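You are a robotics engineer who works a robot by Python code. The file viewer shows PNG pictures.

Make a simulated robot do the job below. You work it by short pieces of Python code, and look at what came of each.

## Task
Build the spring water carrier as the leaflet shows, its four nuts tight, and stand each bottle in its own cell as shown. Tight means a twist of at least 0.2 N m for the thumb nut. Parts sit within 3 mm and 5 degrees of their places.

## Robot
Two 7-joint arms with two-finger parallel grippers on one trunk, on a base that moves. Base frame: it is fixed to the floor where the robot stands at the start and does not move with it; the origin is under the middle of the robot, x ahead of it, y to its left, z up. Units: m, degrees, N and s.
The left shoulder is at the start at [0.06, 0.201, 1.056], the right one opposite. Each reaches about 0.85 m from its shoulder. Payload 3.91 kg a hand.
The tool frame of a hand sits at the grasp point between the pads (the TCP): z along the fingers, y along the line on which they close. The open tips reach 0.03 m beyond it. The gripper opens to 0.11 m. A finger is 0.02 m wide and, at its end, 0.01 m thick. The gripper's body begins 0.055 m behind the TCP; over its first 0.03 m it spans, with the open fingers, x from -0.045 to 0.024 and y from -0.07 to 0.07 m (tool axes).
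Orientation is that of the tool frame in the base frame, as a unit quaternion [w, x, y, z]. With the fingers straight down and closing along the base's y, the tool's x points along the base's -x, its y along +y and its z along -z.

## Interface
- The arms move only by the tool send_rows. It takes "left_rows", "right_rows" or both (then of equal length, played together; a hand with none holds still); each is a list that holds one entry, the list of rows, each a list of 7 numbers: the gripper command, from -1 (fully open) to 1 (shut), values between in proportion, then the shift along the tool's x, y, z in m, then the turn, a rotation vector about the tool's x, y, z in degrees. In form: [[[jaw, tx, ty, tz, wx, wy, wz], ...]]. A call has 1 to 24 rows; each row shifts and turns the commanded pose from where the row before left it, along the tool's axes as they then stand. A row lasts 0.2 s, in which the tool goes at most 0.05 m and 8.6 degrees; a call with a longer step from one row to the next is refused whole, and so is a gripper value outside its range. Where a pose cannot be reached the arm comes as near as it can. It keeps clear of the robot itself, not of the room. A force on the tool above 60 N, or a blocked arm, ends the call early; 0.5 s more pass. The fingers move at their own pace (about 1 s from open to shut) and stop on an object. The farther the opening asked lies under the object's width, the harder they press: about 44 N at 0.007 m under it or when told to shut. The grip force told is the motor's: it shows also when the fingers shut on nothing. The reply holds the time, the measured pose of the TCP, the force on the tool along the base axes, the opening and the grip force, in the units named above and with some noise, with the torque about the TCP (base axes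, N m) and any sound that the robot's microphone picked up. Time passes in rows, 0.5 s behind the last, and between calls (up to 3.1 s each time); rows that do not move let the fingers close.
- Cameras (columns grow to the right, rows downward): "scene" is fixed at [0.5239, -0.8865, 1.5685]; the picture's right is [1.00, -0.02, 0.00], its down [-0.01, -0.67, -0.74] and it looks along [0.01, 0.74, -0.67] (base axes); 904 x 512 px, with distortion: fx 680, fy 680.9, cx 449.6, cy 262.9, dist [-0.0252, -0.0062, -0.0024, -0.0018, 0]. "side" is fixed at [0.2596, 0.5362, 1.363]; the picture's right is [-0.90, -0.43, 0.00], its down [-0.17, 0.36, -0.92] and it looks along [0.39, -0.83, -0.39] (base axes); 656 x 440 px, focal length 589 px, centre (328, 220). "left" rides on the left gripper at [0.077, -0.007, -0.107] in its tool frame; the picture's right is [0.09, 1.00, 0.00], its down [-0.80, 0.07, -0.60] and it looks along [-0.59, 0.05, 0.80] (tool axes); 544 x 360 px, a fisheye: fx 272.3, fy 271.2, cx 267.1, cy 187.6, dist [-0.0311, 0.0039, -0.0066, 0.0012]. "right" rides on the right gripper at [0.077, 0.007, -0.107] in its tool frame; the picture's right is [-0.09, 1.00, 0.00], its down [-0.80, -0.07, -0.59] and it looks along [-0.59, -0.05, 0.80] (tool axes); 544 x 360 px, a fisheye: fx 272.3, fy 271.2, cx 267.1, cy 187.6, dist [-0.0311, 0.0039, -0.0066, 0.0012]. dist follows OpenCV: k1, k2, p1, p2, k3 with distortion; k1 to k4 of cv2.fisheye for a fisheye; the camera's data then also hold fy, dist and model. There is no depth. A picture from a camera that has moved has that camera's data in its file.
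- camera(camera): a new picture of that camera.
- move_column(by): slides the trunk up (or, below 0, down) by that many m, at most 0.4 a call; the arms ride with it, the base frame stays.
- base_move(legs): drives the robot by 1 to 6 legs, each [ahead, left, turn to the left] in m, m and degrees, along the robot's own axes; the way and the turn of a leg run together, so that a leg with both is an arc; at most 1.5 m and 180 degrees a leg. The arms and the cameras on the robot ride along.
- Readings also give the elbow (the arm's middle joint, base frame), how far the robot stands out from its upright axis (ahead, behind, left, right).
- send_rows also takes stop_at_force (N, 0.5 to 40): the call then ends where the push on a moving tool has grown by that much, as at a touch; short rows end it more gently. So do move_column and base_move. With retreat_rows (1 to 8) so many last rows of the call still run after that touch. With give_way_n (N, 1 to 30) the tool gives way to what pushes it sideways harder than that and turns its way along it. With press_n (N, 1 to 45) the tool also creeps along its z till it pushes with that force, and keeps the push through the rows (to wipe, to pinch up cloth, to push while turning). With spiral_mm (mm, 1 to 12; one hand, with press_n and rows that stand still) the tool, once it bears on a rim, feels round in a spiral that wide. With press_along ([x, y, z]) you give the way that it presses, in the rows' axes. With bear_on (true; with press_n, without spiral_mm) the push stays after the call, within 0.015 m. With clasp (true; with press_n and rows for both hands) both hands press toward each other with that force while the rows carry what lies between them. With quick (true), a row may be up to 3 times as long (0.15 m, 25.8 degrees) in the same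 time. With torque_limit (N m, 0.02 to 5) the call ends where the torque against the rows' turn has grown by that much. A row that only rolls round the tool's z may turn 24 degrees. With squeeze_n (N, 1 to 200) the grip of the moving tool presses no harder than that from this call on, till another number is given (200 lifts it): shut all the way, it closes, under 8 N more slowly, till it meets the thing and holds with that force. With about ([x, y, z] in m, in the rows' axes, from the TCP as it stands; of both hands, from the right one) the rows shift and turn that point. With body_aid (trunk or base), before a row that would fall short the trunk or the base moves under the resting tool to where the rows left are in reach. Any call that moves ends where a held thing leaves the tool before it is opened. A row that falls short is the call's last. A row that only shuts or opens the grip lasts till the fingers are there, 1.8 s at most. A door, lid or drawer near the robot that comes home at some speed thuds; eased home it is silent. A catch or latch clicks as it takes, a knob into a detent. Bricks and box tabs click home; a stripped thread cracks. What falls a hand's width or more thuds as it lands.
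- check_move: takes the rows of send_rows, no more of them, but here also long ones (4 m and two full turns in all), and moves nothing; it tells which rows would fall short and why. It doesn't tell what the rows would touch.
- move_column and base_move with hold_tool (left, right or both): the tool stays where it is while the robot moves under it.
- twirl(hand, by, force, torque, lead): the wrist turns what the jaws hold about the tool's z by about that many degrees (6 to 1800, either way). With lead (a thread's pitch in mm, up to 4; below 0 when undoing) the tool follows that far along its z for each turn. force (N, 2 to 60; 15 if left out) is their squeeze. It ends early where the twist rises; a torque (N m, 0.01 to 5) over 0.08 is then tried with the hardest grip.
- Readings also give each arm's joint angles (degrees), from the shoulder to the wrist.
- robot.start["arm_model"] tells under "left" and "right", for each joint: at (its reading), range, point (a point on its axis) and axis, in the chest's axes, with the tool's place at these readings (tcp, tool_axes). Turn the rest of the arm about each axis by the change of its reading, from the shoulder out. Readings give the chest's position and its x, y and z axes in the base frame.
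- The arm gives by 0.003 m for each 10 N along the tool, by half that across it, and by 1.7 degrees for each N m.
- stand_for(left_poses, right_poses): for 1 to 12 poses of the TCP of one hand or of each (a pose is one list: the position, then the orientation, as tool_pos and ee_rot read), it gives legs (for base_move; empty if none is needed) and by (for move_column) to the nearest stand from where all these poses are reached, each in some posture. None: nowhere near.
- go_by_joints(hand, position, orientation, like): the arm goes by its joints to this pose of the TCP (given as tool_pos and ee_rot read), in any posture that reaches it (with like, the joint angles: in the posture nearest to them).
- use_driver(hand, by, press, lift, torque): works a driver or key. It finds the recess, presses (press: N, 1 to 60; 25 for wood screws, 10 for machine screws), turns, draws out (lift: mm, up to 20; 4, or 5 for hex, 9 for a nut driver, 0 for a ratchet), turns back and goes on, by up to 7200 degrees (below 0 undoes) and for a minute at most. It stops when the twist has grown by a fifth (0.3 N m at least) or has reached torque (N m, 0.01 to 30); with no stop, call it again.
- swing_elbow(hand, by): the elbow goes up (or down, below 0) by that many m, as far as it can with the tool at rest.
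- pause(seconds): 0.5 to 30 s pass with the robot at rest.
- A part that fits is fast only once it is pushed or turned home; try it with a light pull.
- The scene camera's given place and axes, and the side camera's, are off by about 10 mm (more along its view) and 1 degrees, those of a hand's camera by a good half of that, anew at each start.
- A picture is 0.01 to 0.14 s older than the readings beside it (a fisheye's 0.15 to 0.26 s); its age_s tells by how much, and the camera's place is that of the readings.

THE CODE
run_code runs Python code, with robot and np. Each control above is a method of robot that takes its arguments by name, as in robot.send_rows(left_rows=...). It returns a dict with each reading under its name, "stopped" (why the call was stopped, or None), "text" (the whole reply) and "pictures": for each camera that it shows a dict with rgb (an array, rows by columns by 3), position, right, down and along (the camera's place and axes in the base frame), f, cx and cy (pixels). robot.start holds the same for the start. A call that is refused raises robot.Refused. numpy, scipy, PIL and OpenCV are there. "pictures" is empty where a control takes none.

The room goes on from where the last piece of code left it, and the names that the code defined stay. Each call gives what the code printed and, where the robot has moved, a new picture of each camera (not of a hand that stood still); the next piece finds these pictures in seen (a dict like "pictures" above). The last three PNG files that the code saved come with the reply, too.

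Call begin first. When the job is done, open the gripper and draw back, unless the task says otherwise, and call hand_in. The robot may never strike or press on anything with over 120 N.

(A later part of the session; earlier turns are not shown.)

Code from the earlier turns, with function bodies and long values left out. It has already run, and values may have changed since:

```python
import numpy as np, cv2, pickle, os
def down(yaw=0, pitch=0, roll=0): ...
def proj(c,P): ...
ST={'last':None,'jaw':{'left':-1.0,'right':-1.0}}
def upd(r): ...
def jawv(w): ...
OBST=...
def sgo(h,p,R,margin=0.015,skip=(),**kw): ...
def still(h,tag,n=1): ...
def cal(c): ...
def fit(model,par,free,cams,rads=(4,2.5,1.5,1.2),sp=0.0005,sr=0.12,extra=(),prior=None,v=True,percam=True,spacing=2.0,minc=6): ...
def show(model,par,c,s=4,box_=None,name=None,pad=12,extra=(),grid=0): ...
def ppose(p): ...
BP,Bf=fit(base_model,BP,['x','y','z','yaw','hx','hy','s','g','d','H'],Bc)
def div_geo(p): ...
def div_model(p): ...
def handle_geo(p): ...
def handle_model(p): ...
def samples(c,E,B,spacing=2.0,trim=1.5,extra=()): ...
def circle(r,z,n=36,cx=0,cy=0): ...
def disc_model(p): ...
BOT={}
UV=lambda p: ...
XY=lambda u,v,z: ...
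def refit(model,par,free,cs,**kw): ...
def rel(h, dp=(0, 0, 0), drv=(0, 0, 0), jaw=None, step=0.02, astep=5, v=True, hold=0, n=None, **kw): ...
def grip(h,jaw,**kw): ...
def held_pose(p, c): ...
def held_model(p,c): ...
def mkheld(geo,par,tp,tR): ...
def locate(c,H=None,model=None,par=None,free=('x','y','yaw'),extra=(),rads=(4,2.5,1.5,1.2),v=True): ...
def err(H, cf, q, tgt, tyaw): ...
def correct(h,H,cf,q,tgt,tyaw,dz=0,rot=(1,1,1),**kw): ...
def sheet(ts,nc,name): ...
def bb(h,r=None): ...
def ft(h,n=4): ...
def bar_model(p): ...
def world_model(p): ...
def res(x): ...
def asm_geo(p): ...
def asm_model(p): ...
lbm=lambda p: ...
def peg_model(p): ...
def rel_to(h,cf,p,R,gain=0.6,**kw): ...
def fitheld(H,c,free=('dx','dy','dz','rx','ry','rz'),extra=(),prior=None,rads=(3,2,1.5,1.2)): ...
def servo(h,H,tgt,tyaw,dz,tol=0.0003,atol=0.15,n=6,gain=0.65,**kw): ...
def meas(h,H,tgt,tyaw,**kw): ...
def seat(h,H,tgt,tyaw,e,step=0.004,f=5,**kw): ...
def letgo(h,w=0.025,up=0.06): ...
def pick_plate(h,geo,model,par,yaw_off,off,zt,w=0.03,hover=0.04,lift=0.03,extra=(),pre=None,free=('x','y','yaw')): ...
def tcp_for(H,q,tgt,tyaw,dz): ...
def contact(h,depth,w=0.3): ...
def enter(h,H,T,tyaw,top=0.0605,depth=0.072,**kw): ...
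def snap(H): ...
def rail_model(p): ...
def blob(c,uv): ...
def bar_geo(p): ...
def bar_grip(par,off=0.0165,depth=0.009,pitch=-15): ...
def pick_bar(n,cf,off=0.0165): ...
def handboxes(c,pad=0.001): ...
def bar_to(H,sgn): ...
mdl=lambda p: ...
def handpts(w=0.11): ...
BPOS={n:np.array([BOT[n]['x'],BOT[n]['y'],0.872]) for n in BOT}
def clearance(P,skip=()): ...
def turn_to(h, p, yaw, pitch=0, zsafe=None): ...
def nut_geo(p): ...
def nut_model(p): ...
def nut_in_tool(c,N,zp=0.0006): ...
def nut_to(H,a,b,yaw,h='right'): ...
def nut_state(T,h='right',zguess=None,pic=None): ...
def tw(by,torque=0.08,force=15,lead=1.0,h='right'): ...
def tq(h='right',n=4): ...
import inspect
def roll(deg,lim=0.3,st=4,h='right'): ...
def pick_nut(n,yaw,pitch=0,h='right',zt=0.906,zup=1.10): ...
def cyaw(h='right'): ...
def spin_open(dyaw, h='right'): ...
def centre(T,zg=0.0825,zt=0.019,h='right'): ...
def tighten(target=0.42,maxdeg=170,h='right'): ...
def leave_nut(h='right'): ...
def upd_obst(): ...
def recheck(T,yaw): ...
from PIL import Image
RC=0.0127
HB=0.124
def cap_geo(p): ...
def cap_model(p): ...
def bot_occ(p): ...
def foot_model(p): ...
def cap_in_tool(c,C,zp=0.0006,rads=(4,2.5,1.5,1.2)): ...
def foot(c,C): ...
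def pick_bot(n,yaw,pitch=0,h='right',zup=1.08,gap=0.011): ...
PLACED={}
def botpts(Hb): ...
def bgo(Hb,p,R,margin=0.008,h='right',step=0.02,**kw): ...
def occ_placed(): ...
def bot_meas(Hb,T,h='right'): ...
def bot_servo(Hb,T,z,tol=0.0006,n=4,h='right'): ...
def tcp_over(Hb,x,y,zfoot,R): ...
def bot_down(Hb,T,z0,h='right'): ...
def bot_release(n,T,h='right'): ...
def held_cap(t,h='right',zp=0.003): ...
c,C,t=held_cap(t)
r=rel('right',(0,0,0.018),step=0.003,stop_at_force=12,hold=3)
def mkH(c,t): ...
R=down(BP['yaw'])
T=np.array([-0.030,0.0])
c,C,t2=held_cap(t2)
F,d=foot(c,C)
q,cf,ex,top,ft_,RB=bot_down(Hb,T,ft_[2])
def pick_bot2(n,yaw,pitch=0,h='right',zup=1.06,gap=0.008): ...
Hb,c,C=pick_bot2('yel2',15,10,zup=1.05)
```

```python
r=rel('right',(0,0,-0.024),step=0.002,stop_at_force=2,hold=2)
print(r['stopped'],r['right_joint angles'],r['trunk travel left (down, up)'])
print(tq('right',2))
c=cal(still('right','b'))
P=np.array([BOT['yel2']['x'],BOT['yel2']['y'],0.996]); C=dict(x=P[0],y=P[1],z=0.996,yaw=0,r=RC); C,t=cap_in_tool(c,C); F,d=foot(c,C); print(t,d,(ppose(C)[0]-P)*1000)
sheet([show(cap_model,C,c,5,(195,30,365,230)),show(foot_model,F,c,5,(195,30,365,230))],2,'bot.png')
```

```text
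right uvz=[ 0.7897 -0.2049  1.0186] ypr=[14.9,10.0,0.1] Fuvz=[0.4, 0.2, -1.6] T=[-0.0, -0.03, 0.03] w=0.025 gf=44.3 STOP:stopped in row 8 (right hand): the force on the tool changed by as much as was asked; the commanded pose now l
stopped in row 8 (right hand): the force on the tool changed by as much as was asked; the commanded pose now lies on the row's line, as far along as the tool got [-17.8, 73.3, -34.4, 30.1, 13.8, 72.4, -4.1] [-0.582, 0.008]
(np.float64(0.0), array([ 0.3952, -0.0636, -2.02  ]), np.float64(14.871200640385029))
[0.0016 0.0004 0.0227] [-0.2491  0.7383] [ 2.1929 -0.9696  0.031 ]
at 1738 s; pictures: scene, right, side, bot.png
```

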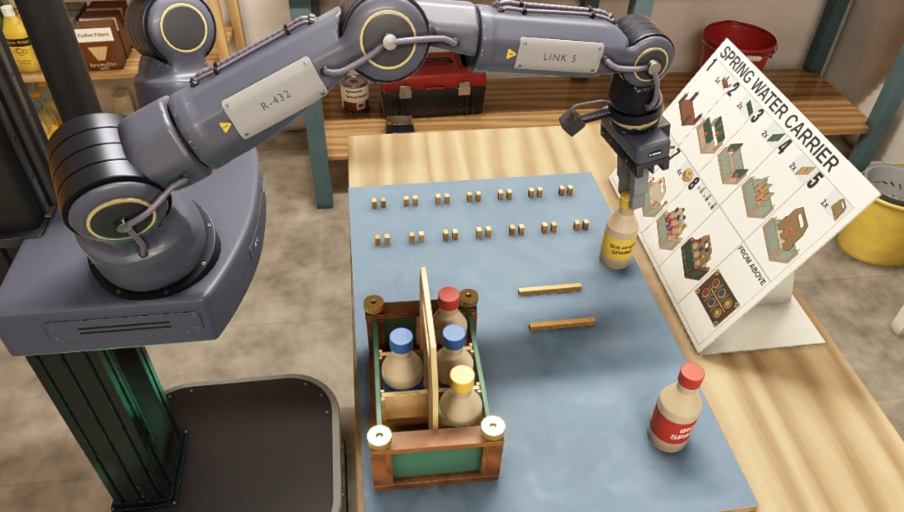

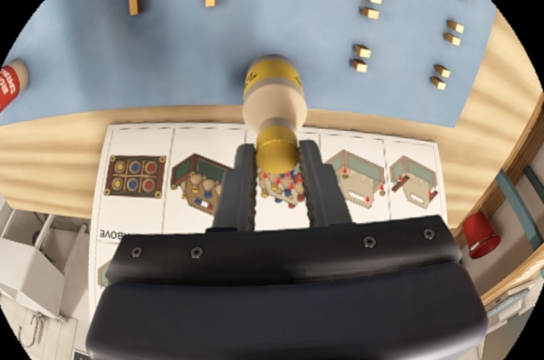

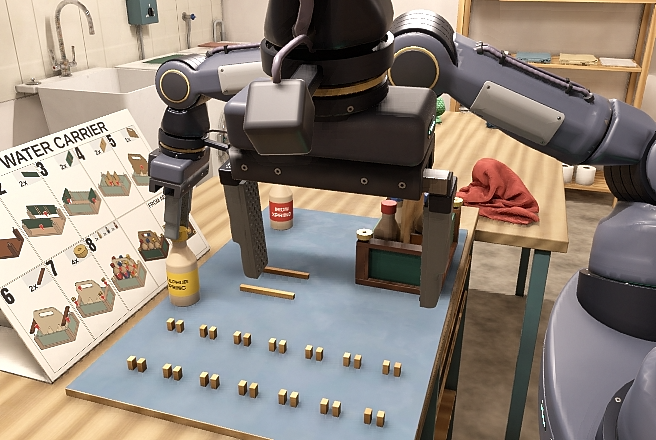

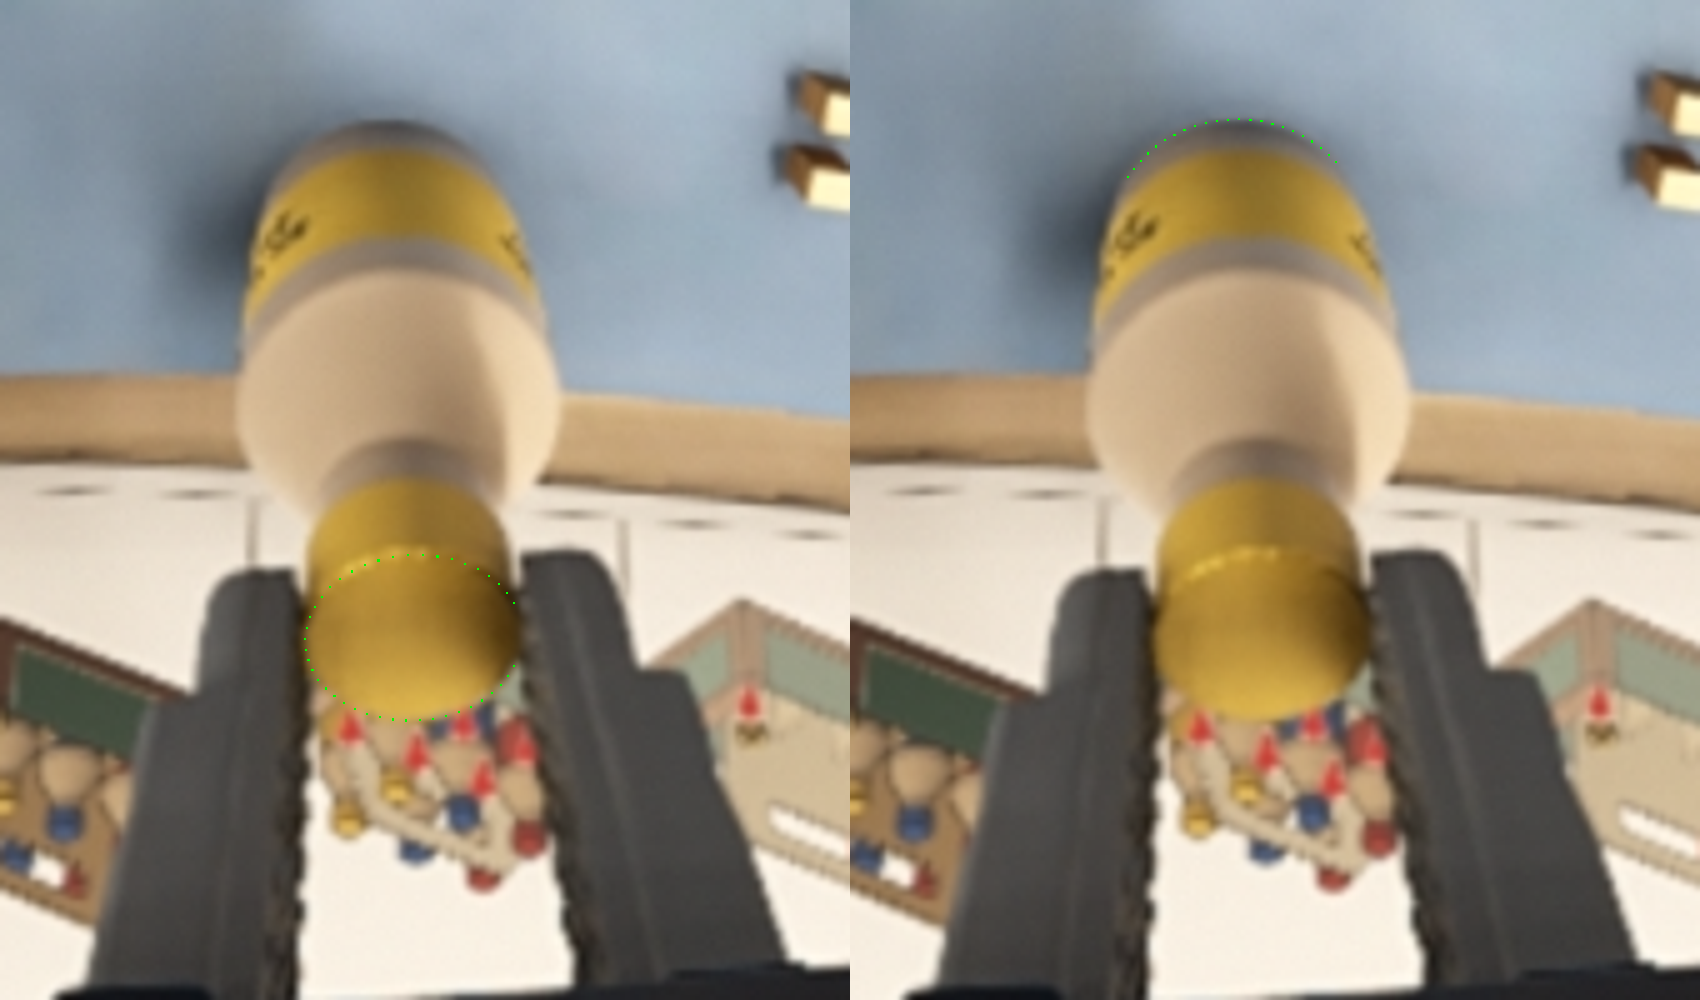

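```python
import cv2
r=rel('right',(0,0,-0.0015),step=0.0005,stop_at_force=3,hold=2)
grip('right',jawv(0.042))
def seat_on_cap(C,R,gap=0.005,h='right'):
    c=cal(still(h,'bot')); C['z']=0.996; C,t=cap_in_tool(c,C); C['z']=0.996
    r=rel_to(h,c,ppose(C)[0]-R[:,2]*gap,R,step=0.004,stop_at_force=2,hold=2); assert not r['stopped']
    for i in range(4):
        c=cal(still(h,'bot')); C['z']=0.996; C,t=cap_in_tool(c,C); print('   cap in tool',t)
        if abs(t[0])<0.0008 and abs(t[1])<0.0006: break
        if i<3: rel(h,UV(c['eR']@[t[0]*0.7,t[1]*0.7,0]),hold=2,v=False)
    grip(h,1.0,squeeze_n=200); tq(h,1)
    c=cal(still(h,'bot')); C['z']=0.996; C,t=cap_in_tool(c,C); print('   gripped',t)
    REF['img']=c['rgb'].copy(); REF['t']=t; REF['uv']=np.ravel(proj(c,ppose(C)[0]))[:2]
    return c,C,t
REF={}
def slip(h='right',c=None):
    c=c or cal(still(h,'sl')); u,v=np.round(REF['uv']).astype(int)
    def g(im):
        im=im.astype(np.float32); s=im.sum(2,keepdims=True)+30; return (im/s*255).astype(np.float32)
    a=g(REF['img'])[v-48:v+12,u-14:u+14]; b=g(c['rgb'])[v-48-30:v+12+8,u-14-6:u+14+6]
    m=cv2.matchTemplate(b,a,cv2.TM_CCOEFF_NORMED); _,mx,_,(x,y)=cv2.minMaxLoc(m)
    print('   slip px',x-6,y-30,'score %.2f'%mx,'w',ST['last'][h+'_gripper_width']); return c,y-30
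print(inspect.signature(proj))
R=down(15,10)
c,C,t=seat_on_cap(C,R)
print(REF['uv'])
r=rel('right',(0,0,0.006),step=0.001,stop_at_force=12,hold=3); c,s=slip(); print(r['right_mean force'])
```

```text
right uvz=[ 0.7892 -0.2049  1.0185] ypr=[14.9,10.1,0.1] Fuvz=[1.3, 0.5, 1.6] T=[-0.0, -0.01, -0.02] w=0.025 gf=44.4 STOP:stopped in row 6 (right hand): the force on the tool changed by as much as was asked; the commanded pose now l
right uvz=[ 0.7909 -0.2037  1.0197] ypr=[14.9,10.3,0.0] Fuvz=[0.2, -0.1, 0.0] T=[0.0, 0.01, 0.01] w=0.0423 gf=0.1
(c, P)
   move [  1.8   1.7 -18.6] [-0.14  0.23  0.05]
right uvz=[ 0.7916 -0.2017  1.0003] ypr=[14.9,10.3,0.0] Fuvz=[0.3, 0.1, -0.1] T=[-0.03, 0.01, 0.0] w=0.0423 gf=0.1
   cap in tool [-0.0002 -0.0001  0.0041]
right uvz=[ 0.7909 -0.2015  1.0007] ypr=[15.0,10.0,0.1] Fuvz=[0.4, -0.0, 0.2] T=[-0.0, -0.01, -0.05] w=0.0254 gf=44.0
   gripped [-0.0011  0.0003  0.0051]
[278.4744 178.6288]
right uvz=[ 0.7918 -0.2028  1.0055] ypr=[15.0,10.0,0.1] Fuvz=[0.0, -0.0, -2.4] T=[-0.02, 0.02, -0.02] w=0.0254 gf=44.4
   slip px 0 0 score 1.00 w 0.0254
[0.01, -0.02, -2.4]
at 1750 s; pictures: scene, right, side
```

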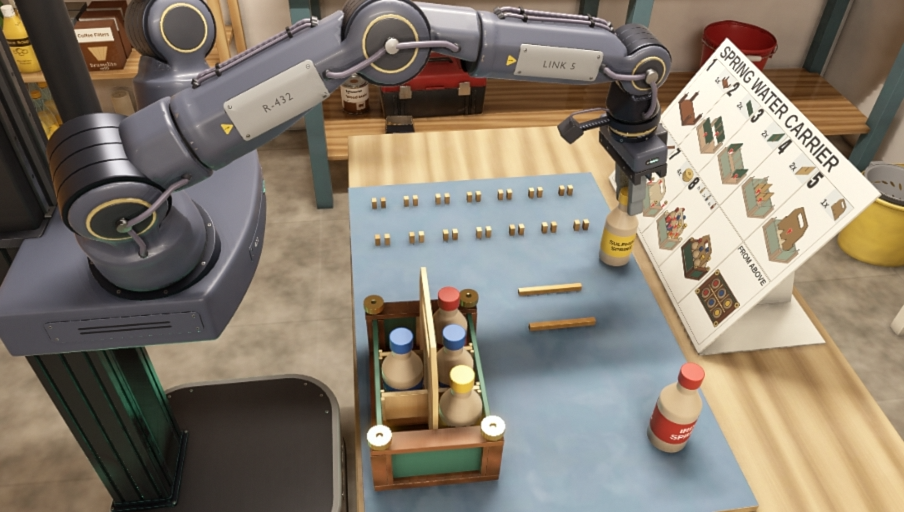

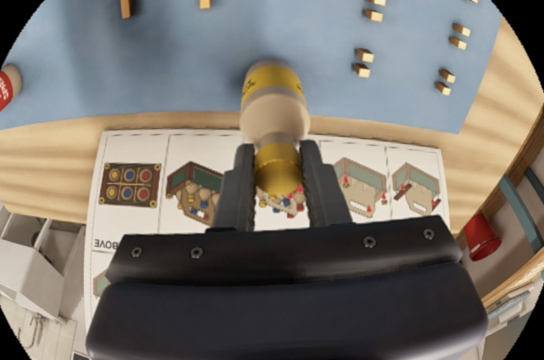

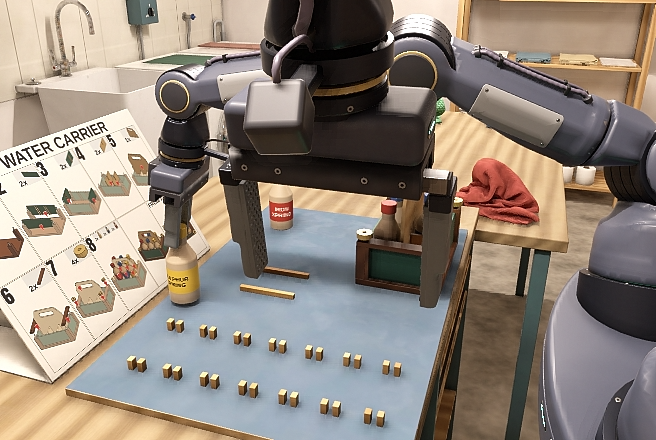

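```python
for i in range(5):
    r=rel('right',(-0.036,0.0005,0.002 if i==0 else 0),step=0.004,stop_at_force=3,hold=2); c,s=slip()
    if r['stopped'] or abs(s)>1: break
print(r['right_joint angles'])
```

```text
right uvz=[ 0.7546 -0.2025  1.0084] ypr=[15.0,10.0,0.1] Fuvz=[-0.2, -0.2, -2.3] T=[-0.02, -0.02, -0.03] w=0.0254 gf=43.8
   slip px 0 0 score 0.99 w 0.0254
right uvz=[ 0.7189 -0.2003  1.0078] ypr=[15.0,10.1,0.1] Fuvz=[0.1, -0.0, -2.4] T=[0.06, -0.03, 0.02] w=0.0254 gf=44.1
   slip px 0 0 score 0.99 w 0.0254
right uvz=[ 0.6829 -0.1995  1.007 ] ypr=[15.0,10.1,0.1] Fuvz=[0.2, 0.0, -2.4] T=[0.02, -0.0, -0.02] w=0.0254 gf=43.9
   slip px 0 0 score 0.98 w 0.0254
right uvz=[ 0.6473 -0.1988  1.0073] ypr=[14.9,10.1,0.1] Fuvz=[0.1, 0.0, -2.1] T=[0.03, 0.02, 0.03] w=0.0254 gf=43.8
   slip px 0 0 score 0.98 w 0.0254
right uvz=[ 0.6102 -0.1983  1.0071] ypr=[15.0,10.1,0.1] Fuvz=[-0.3, -0.0, -1.6] T=[0.01, -0.03, 0.01] w=0.0254 gf=43.7
   slip px 0 0 score 0.96 w 0.0254
[-39.1, 47.8, -37.9, 92.1, 10.5, 41.0, -4.3]
at 1766 s; pictures: scene, right, side
```

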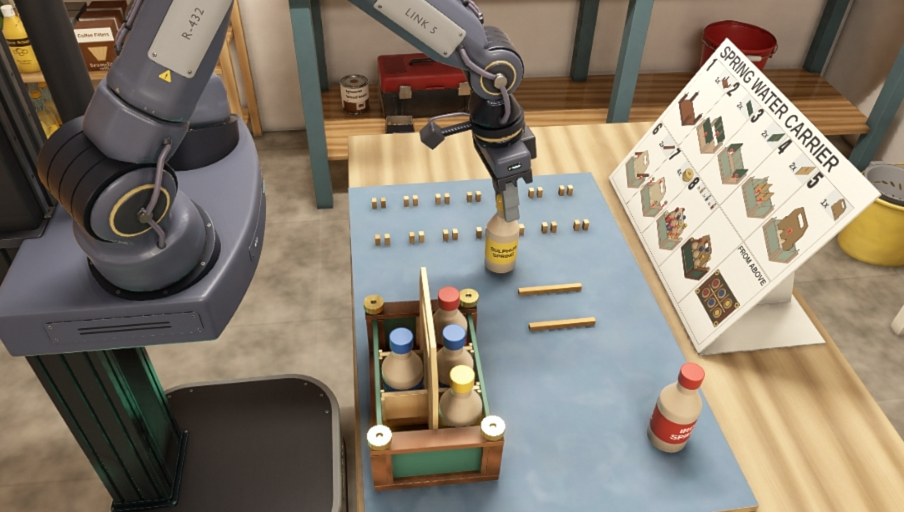

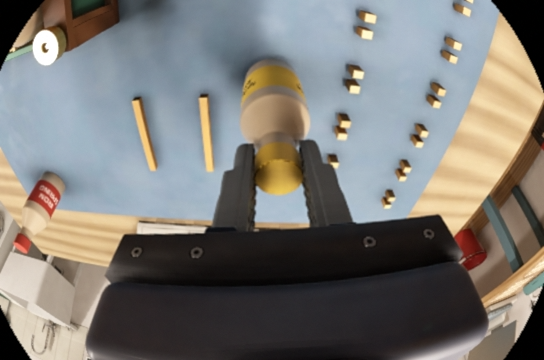

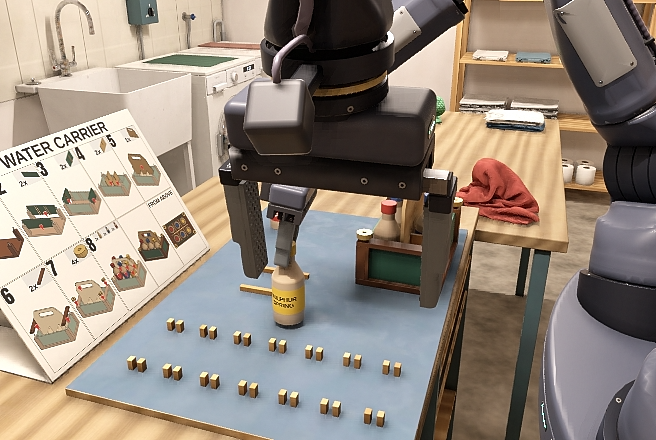

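```python
r=rel('right',(0,0,0.022),step=0.003,stop_at_force=12,hold=2); c,s=slip(); assert not r['stopped'] and abs(s)<=1
c,C,t2=held_cap(REF['t'],zp=0.0005); F,d=foot(c,C); print(t2,d)
Hb=mkH(c,t2); R=down(BP['yaw'],10)
print(OBST['mat'])
for uv in ((0.585,-0.23),(0.585,-0.42),(0.583,-0.595)):
    bgo(Hb,XY(uv[0],uv[1],1.028),R,step=0.012); c,s=slip(); assert abs(s)<=1
```

```text
right uvz=[ 0.6111 -0.1971  1.0285] ypr=[15.0,10.1,0.1] Fuvz=[-0.4, 0.2, -2.5] T=[0.02, -0.01, -0.01] w=0.0254 gf=44.0
   slip px 0 0 score 0.96 w 0.0254
[-0.001   0.0003  0.0052] [-0.9877 -0.7961]
(0.6, -0.2, 7, 0.5, 0.6, 0.872)
right p=[ 0.6081 -0.1574  1.0256] ypr=[5.5,9.9,-0.1] F=[0.8, 0.9, -2.7] T=[0.01, -0.03, -0.01] w=0.0254 gf=44.3
   slip px -1 0 score 0.95 w 0.0254
right p=[ 0.6304 -0.3455  1.0285] ypr=[5.7,10.2,-0.2] F=[0.1, 0.2, -2.6] T=[0.03, -0.01, -0.01] w=0.0254 gf=44.2
   slip px 0 -1 score 0.88 w 0.0254
right p=[ 0.656  -0.5193  1.0283] ypr=[5.6,10.2,0.5] F=[0.3, -0.1, -2.5] T=[0.0, 0.02, 0.0] w=0.0254 gf=44.0
   slip px 0 -1 score 0.93 w 0.0254
at 1781 s; pictures: scene, right, side
```

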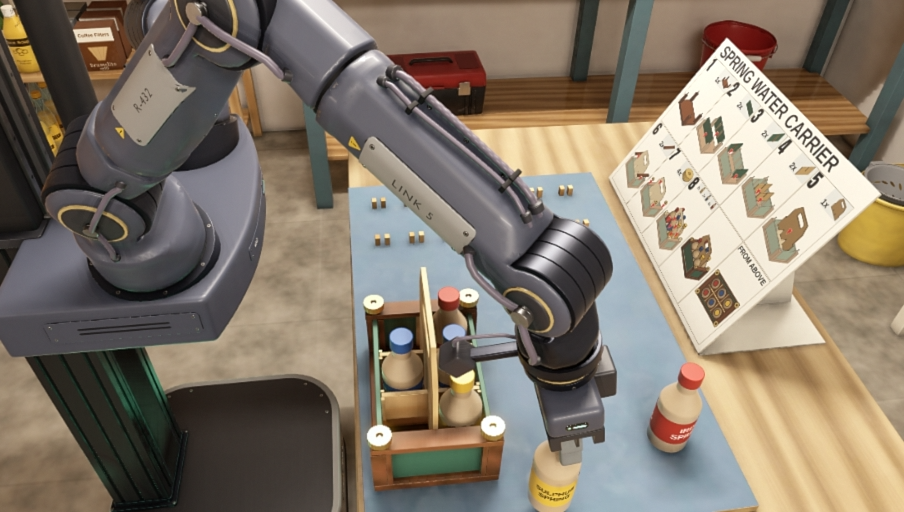

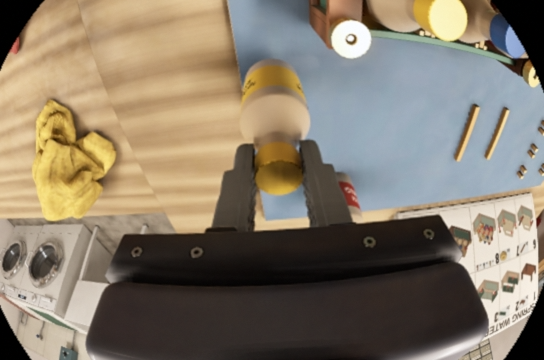

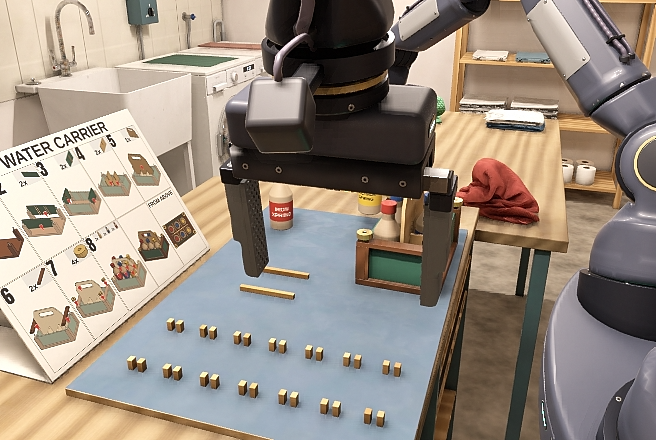

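```python
T=np.array([-0.030,-0.060])
bgo(Hb,tcp_over(Hb,-0.036,-0.150,0.014,R),R,step=0.012); c,s=slip(); assert abs(s)<=1
bgo(Hb,tcp_over(Hb,-0.038,-0.150,0.100,R),R,step=0.008); c,s=slip(); assert abs(s)<=1
bgo(Hb,tcp_over(Hb,-0.040,-0.063,0.100,R),R,step=0.01); c,s=slip()
q,cf,ex,top,ft_=bot_servo(Hb,T,0.076)
c,C,t2=held_cap(Hb['_t'],zp=0.0005); F,d=foot(c,C); print(t2,d); slip(c=c)
sheet([show(asm_model,q,cf,3,(100,0,500,260),extra=ex),show(foot_model,F,c,4,(205,30,345,205))],2,'ns.png')
```

```text
right p=[ 0.4998 -0.5358  1.0268] ypr=[6.1,10.0,-0.2] F=[0.4, 0.1, -3.1] T=[0.0, 0.03, 0.0] w=0.0254 gf=44.1
   slip px 1 -2 score 0.90 w 0.0254
Traceback (most recent call last):
  File "code130", line 3, in <module>
    bgo(Hb,tcp_over(Hb,-0.036,-0.150,0.014,R),R,step=0.012); c,s=slip(); assert abs(s)<=1
                                                                                ^^^^^^^^^
AssertionError
at 1785 s; pictures: scene, right, side
```

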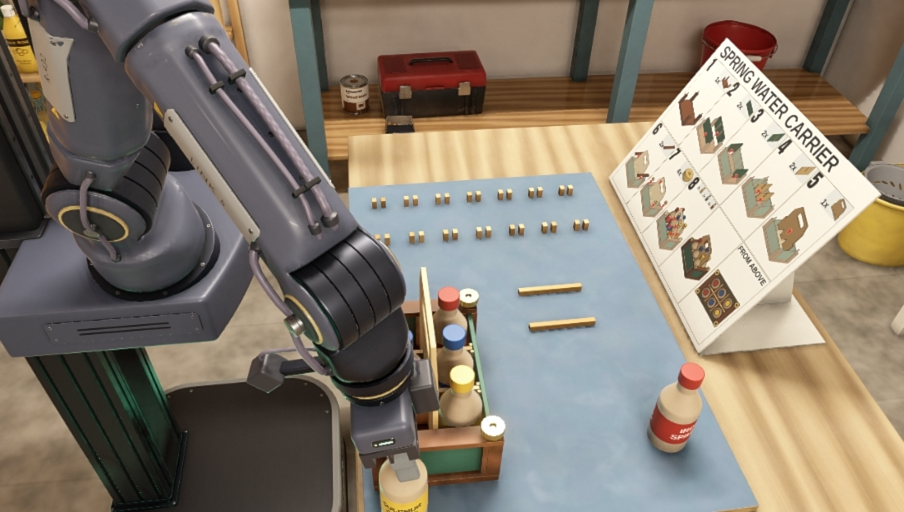

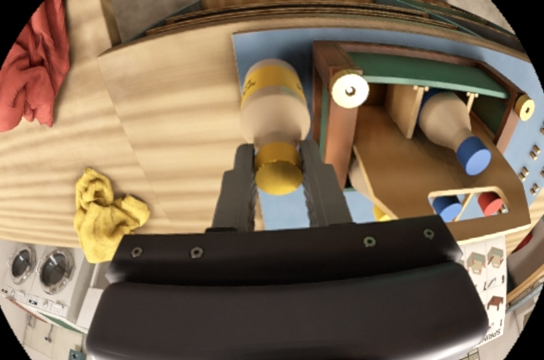

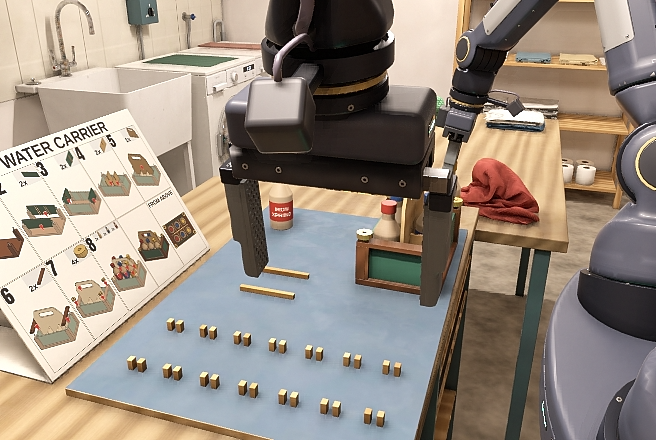

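```python
c,C,t2=held_cap(Hb['_t'],zp=0.002); F,d=foot(c,C); print(t2,d)
im=np.concatenate([REF['img'][45:205,225:330],c['rgb'][45:205,225:330]],1)
im=cv2.resize(im,None,fx=7,fy=7,interpolation=cv2.INTER_CUBIC)
for y in range(0,im.shape[0],70): im[y,::6]=(0,255,0)
Image.fromarray(im).save('v.png')
```

```text
[-0.0011  0.0003  0.0052] [-1.2611 -0.9193]
at 1786 s; pictures: scene, side, v.png
```

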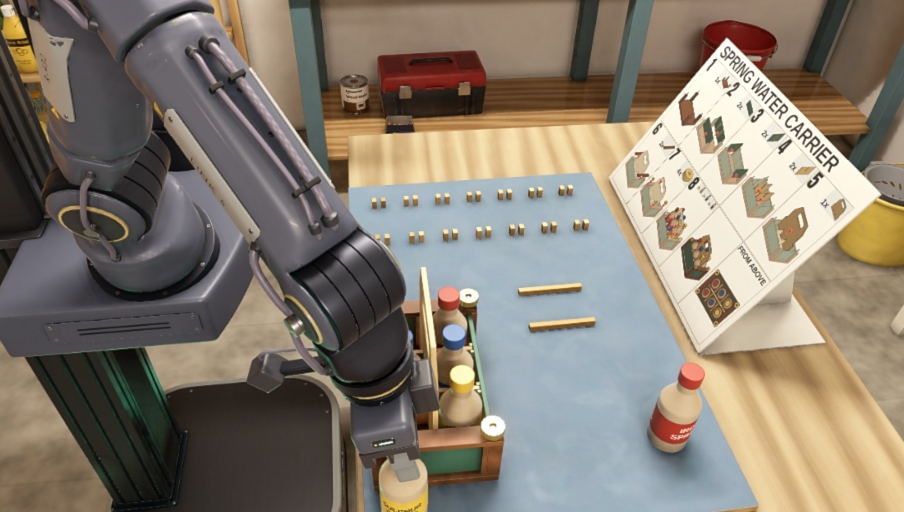

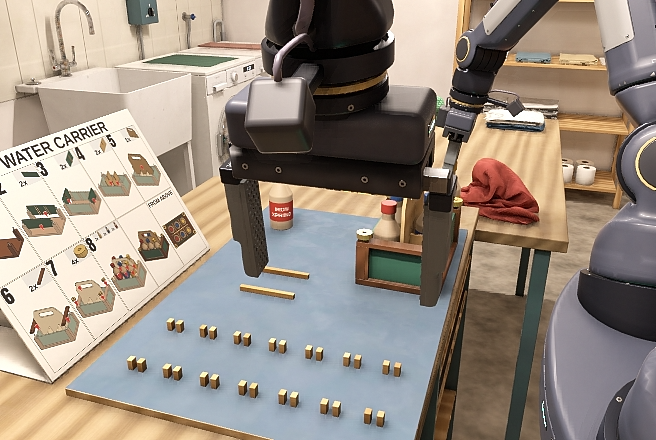

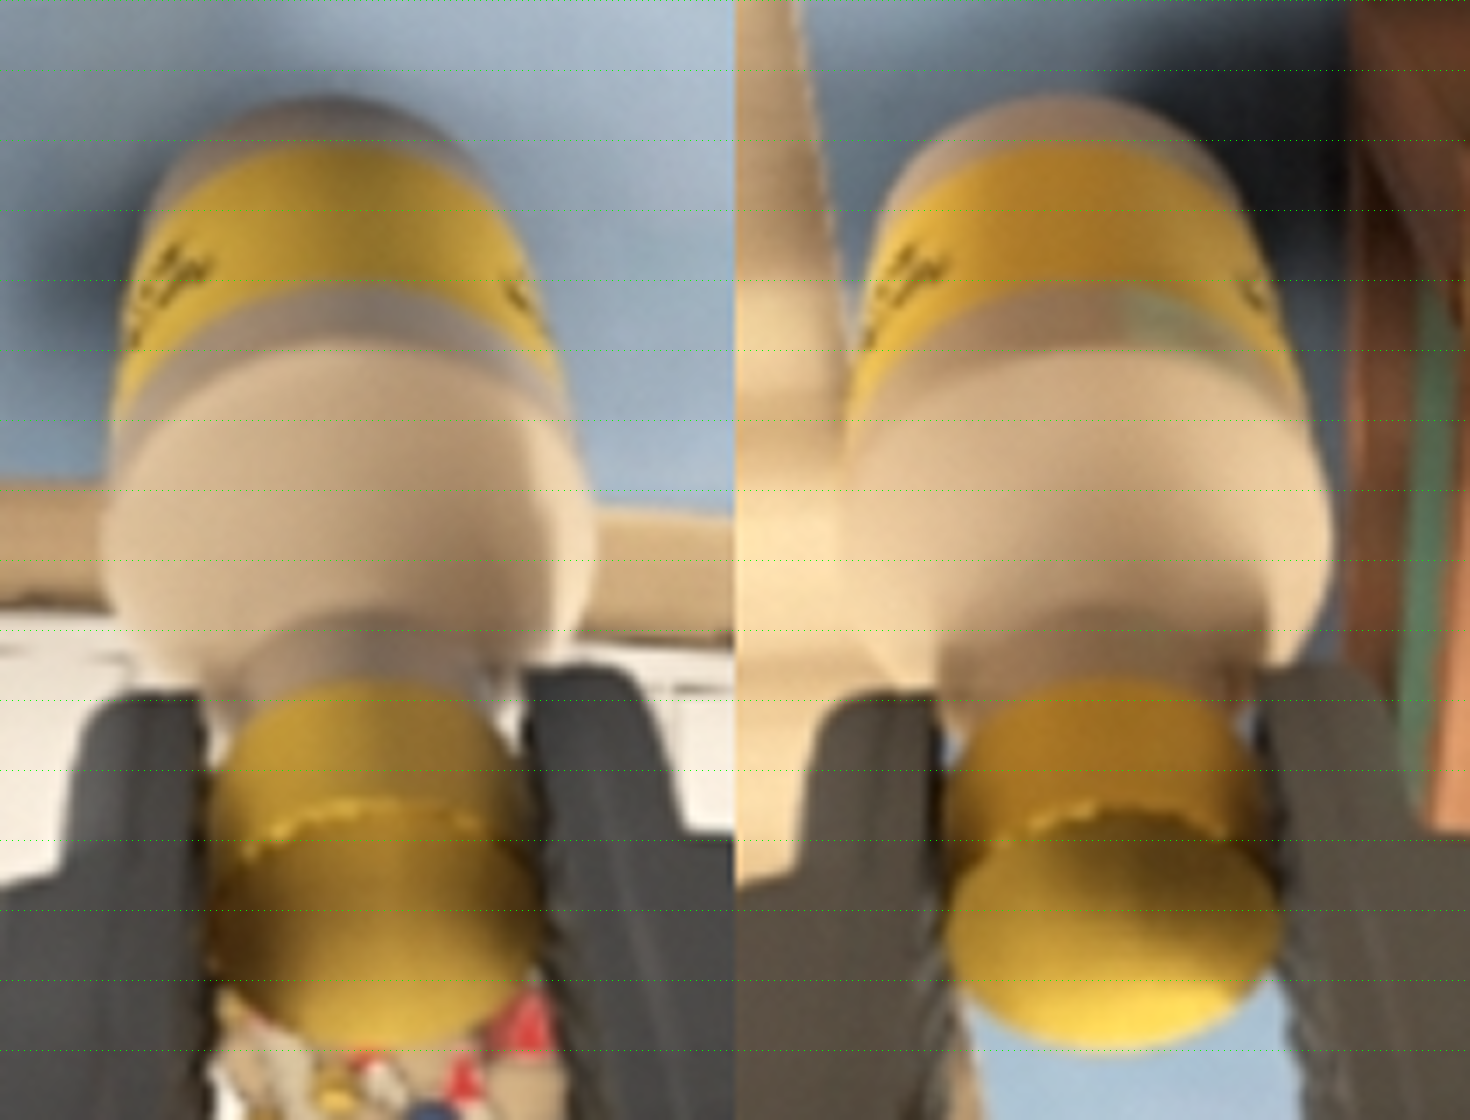

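```python
REF['img']=c['rgb'].copy()
bgo(Hb,tcp_over(Hb,-0.038,-0.150,0.100,R),R,step=0.008); c,s=slip(); assert abs(s)<=3
bgo(Hb,tcp_over(Hb,-0.040,-0.063,0.100,R),R,step=0.01); c,s=slip(); assert abs(s)<=3
Te=T+[0.0005,0.0004]
q,cf,ex,top,ft_=bot_servo(Hb,Te,0.076)
c,C,t2=held_cap(Hb['_t'],zp=0.0005); F,d=foot(c,C); print(t2,d); slip(c=c)
sheet([show(asm_model,q,cf,3,(100,0,500,260),extra=ex),show(foot_model,F,c,4,(205,30,345,205))],2,'ns.png')
```

```text
right p=[ 0.497  -0.5344  1.1123] ypr=[5.6,9.9,-0.4] F=[0.9, -0.3, -2.8] T=[-0.02, 0.02, -0.01] w=0.0254 gf=44.2
   slip px 0 0 score 0.99 w 0.0254
right p=[ 0.4867 -0.4482  1.1123] ypr=[5.5,9.9,0.1] F=[-0.2, 0.6, -1.9] T=[0.01, 0.0, 0.0] w=0.0254 gf=43.3
   slip px -1 0 score 0.97 w 0.0254
   cap err [-9.9 -2.8] foot err [-10.1  -2.5] foot z 0.1002 | carrier [ 0.4718 -0.4426] yaw 5.50
   cap err [0.2 0.5] foot err [-0.   0.8] foot z 0.0760 | carrier [ 0.4726 -0.4431] yaw 5.48
   cap err [0.2 0.5] foot err [-0.   0.8] foot z 0.0761 | carrier [ 0.4726 -0.4431] yaw 5.48
   cap err [ 0.3 -0.6] foot err [ 0.1 -0.4] foot z 0.0767 | carrier [ 0.4728 -0.4425] yaw 5.46
[-0.001   0.0006  0.0053] [-2.9075 -0.3479]
   slip px -1 -4 score 0.98 w 0.0252
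at 1798 s; pictures: scene, right, side, ns.png
```

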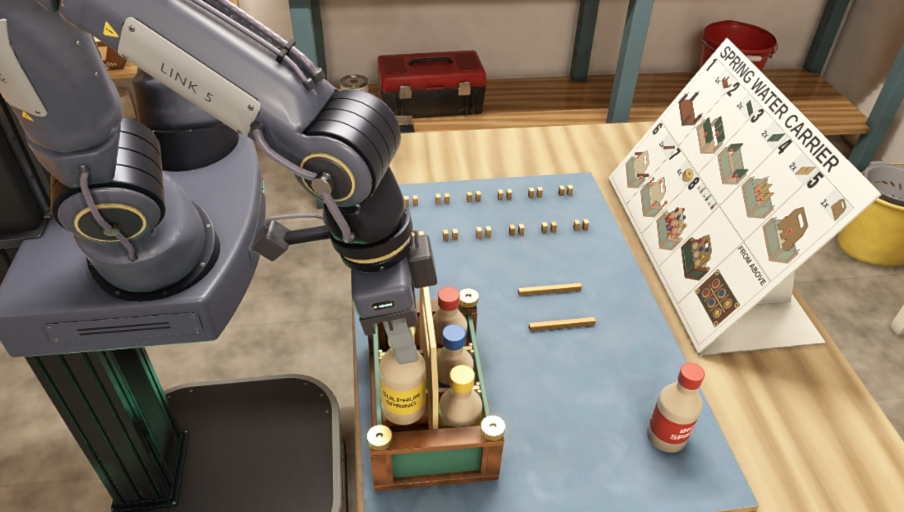

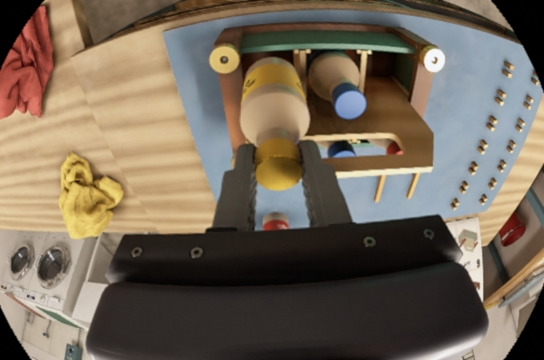

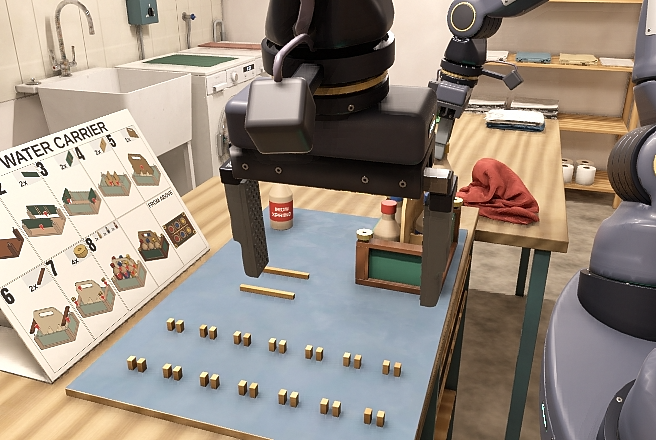

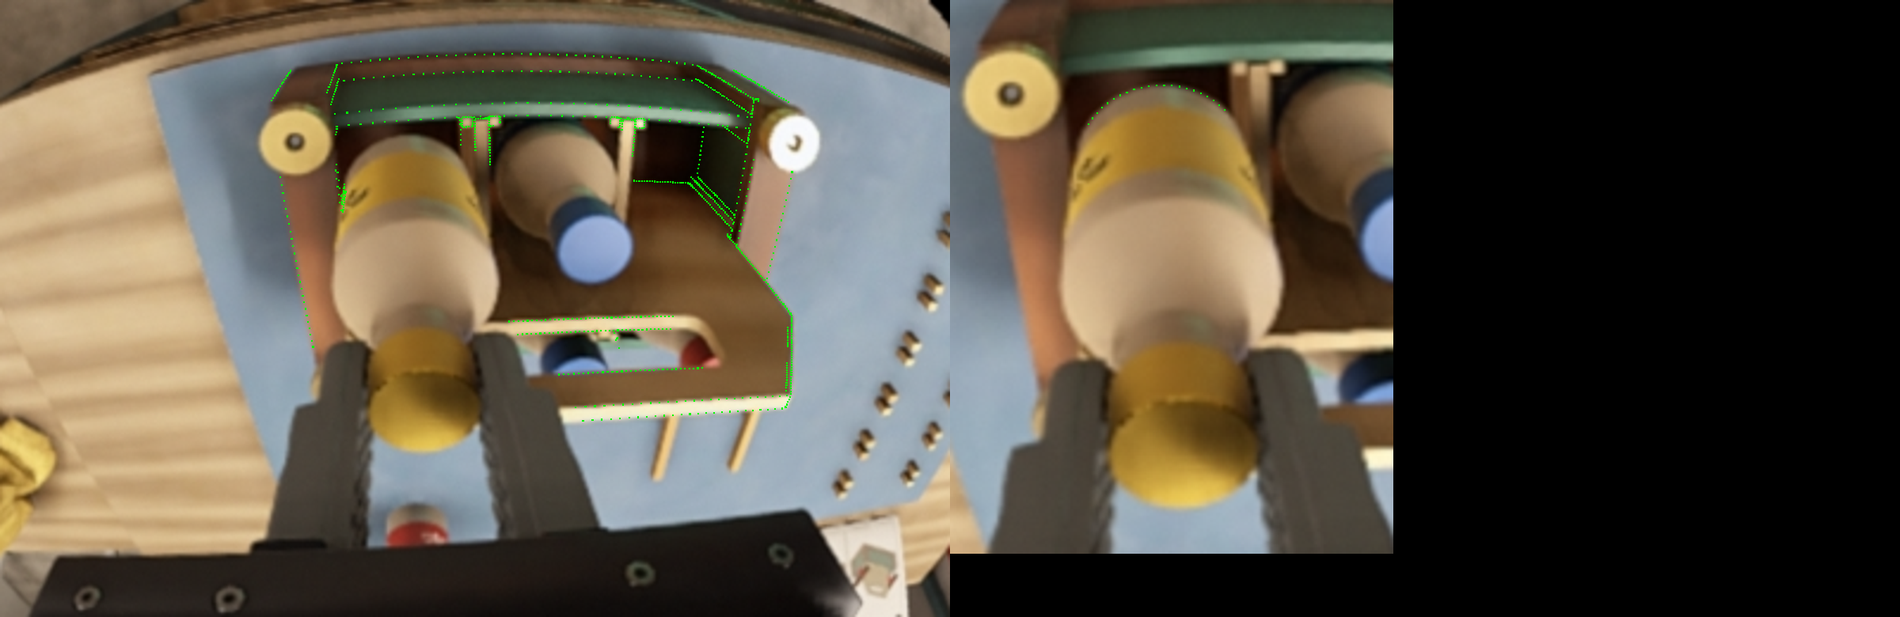

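```python
def refit_held(Hb,dz,h='right',c=None):
    c=c or cal(still(h,'rf')); P=c['ep']+c['eR']@Hb['_t']-[0,0,dz]; C=dict(x=P[0],y=P[1],z=P[2],yaw=0,r=RC)
    C,_=fit(cap_model,C,['x','y','z'],[c],rads=(3,2,1.5,1.2),percam=False,prior={'x':0.0003,'y':0.0003,'z':0.002},v=False)
    t=c['eR'].T@(ppose(C)[0]-c['ep']); F,d=foot(c,C); print('   refit',t,d.round(1))
    REF['img']=c['rgb'].copy(); REF['t']=t; REF['uv']=np.ravel(proj(c,ppose(C)[0]))[:2]
    return {**Hb,'_t':t}
Hb=refit_held(Hb,0.0033,c=c)
q,cf,ex,top,ft_,RB=bot_meas(Hb,Te)
r=rel('right',(0,0,0.008-ft_[2]),step=0.004,stop_at_force=2.5,hold=2); print(r['stopped']); c,s=slip()
q,cf,ex,top,ft_,RB=bot_meas(Hb,Te)
```

```text
refit [-0.0005  0.0003  0.0087] [-1.8 -0. ]
   cap err [ 0.4 -0.6] foot err [ 0.1 -0.3] foot z 0.0731 | carrier [ 0.4728 -0.4425] yaw 5.46
right uvz=[ 0.4396 -0.5015  1.0231] ypr=[5.4,9.9,0.1] Fuvz=[0.2, -0.1, -2.5] T=[0.01, -0.01, 0.01] w=0.0252 gf=44.1
None
   slip px 0 0 score 0.99 w 0.0252
   cap err [-0.6 -0.3] foot err [-1.1 -0.1] foot z 0.0076 | carrier [ 0.4725 -0.442 ] yaw 5.64
at 1804 s; pictures: scene, right, side
```

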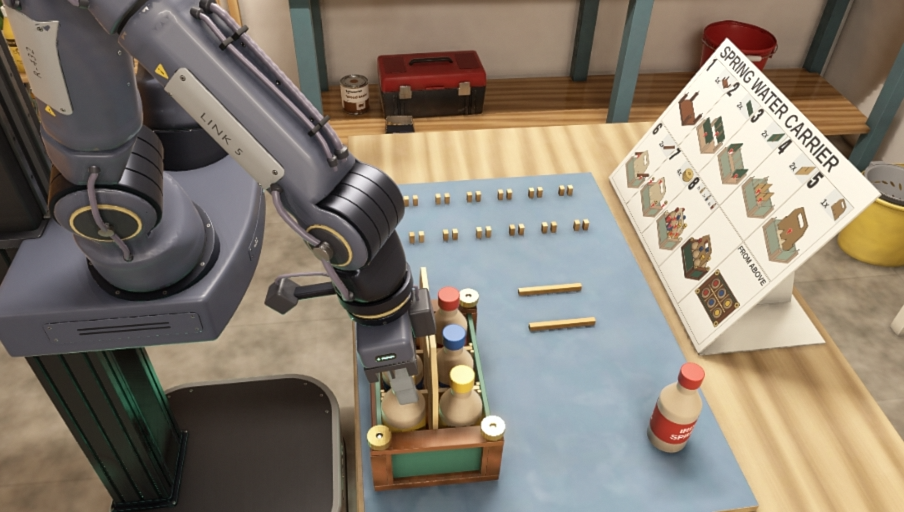

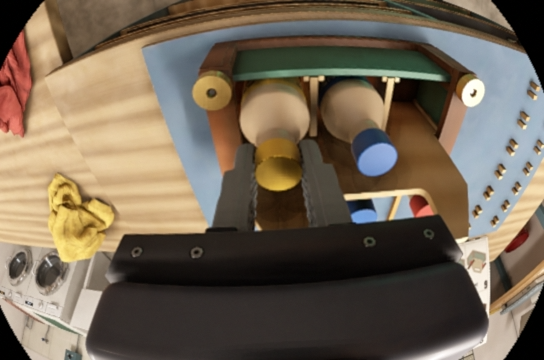

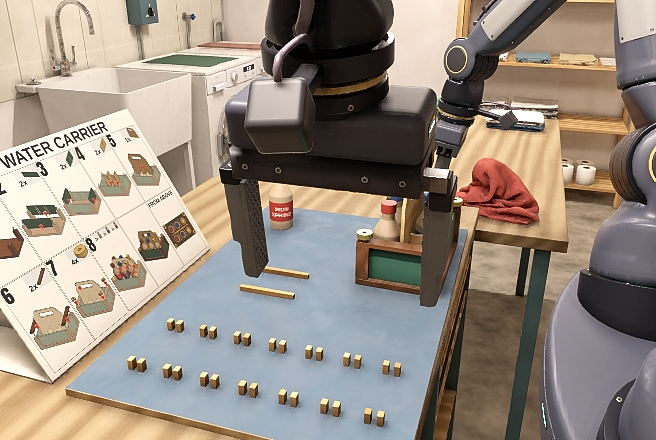

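```python
Te=T+[0.0012,0.0002]
q,cf,ex,top,ft_=bot_servo(Hb,Te,None,tol=0.0005)
r=rel('right',(0,0,-ft_[2]-0.002),step=0.001,stop_at_force=2.5,hold=2); print(tq('right',2))
q,cf,ex,top,ft_,RB=bot_meas(Hb,T)
assert r['stopped'] and abs(ft_[2])<0.003
bot_release('yel2',T)
def survey(h='right',names=None,pic=None):
    c=cal(still(h,'su')); q,(cf,)=fit(asm_model,BP,['x','y','yaw'],[c],rads=(4,2.5,1.5,1.2),v=False,extra=occ_placed()); B,RB=ppose(q); out={}; ims=[]
    print('carrier',UV(B)[:2],'yaw %.2f'%q['yaw'])
    for k,(x,y) in PLACED.items():
        if names and k not in names: continue
        P=B+RB@[x,y,HB]; C=dict(x=P[0],y=P[1],z=P[2],yaw=0,r=RC+0.0002)
        try:
            C,_=fit(cap_model,C,['x','y'],[cf],rads=(5,3,1.5,1.2),percam=False,v=False)
            e=RB.T@(ppose(C)[0]-P); out[k]=e; print('  ',k,(e[:2]*1000).round(1))
            u,v=np.round(np.ravel(proj(cf,P))[:2]).astype(int)
            if pic: ims.append(show(cap_model,C,cf,6,(max(u-27,0),max(v-27,0),u+27,v+27)))
        except Exception as e: print('  ',k,'no fit',e)
    if pic: sheet(ims,3,pic)
    return q,cf,out
q,cf,out=survey(names=['yel2','blue1'],pic='su.png')
```

```text
cap err [-1.3 -0.1] foot err [-1.7  0.1] foot z 0.0076 | carrier [ 0.4725 -0.4421] yaw 5.62
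   cap err [-0.  -0.3] foot err [-0.6 -0.2] foot z 0.0072 | carrier [ 0.4726 -0.4416] yaw 5.60
right uvz=[ 0.4401 -0.5019  1.0159] ypr=[5.5,10.0,0.1] Fuvz=[-0.4, 0.2, -1.1] T=[-0.08, -0.05, 0.0] w=0.0252 gf=44.2 STOP:stopped in row 11 (right hand): the force on the tool changed by as much as was asked; the commanded pose now 
(np.float64(0.005), array([ 0.2447, -0.1409, -0.69  ]), np.float64(5.515619347117192))
   cap err [ 0.4 -0.1] foot err [ 0.1 -0.1] foot z -0.0010 | carrier [ 0.4726 -0.4419] yaw 5.60
right uvz=[ 0.4402 -0.5019  1.0162] ypr=[5.5,9.9,-0.0] Fuvz=[0.0, 0.2, -0.2] T=[0.01, -0.0, 0.04] w=0.0401 gf=0.1
right uvz=[ 0.4393 -0.5027  1.1155] ypr=[5.5,9.9,-0.0] Fuvz=[0.2, 0.4, -0.6] T=[-0.03, 0.0, 0.01] w=0.0401 gf=0.1
carrier [ 0.4717 -0.4432] yaw 5.66
   blue1 [ 0.5 -0.2]
   yel2 [-1.6  0.2]
at 1815 s; pictures: scene, right, side, su.png
```

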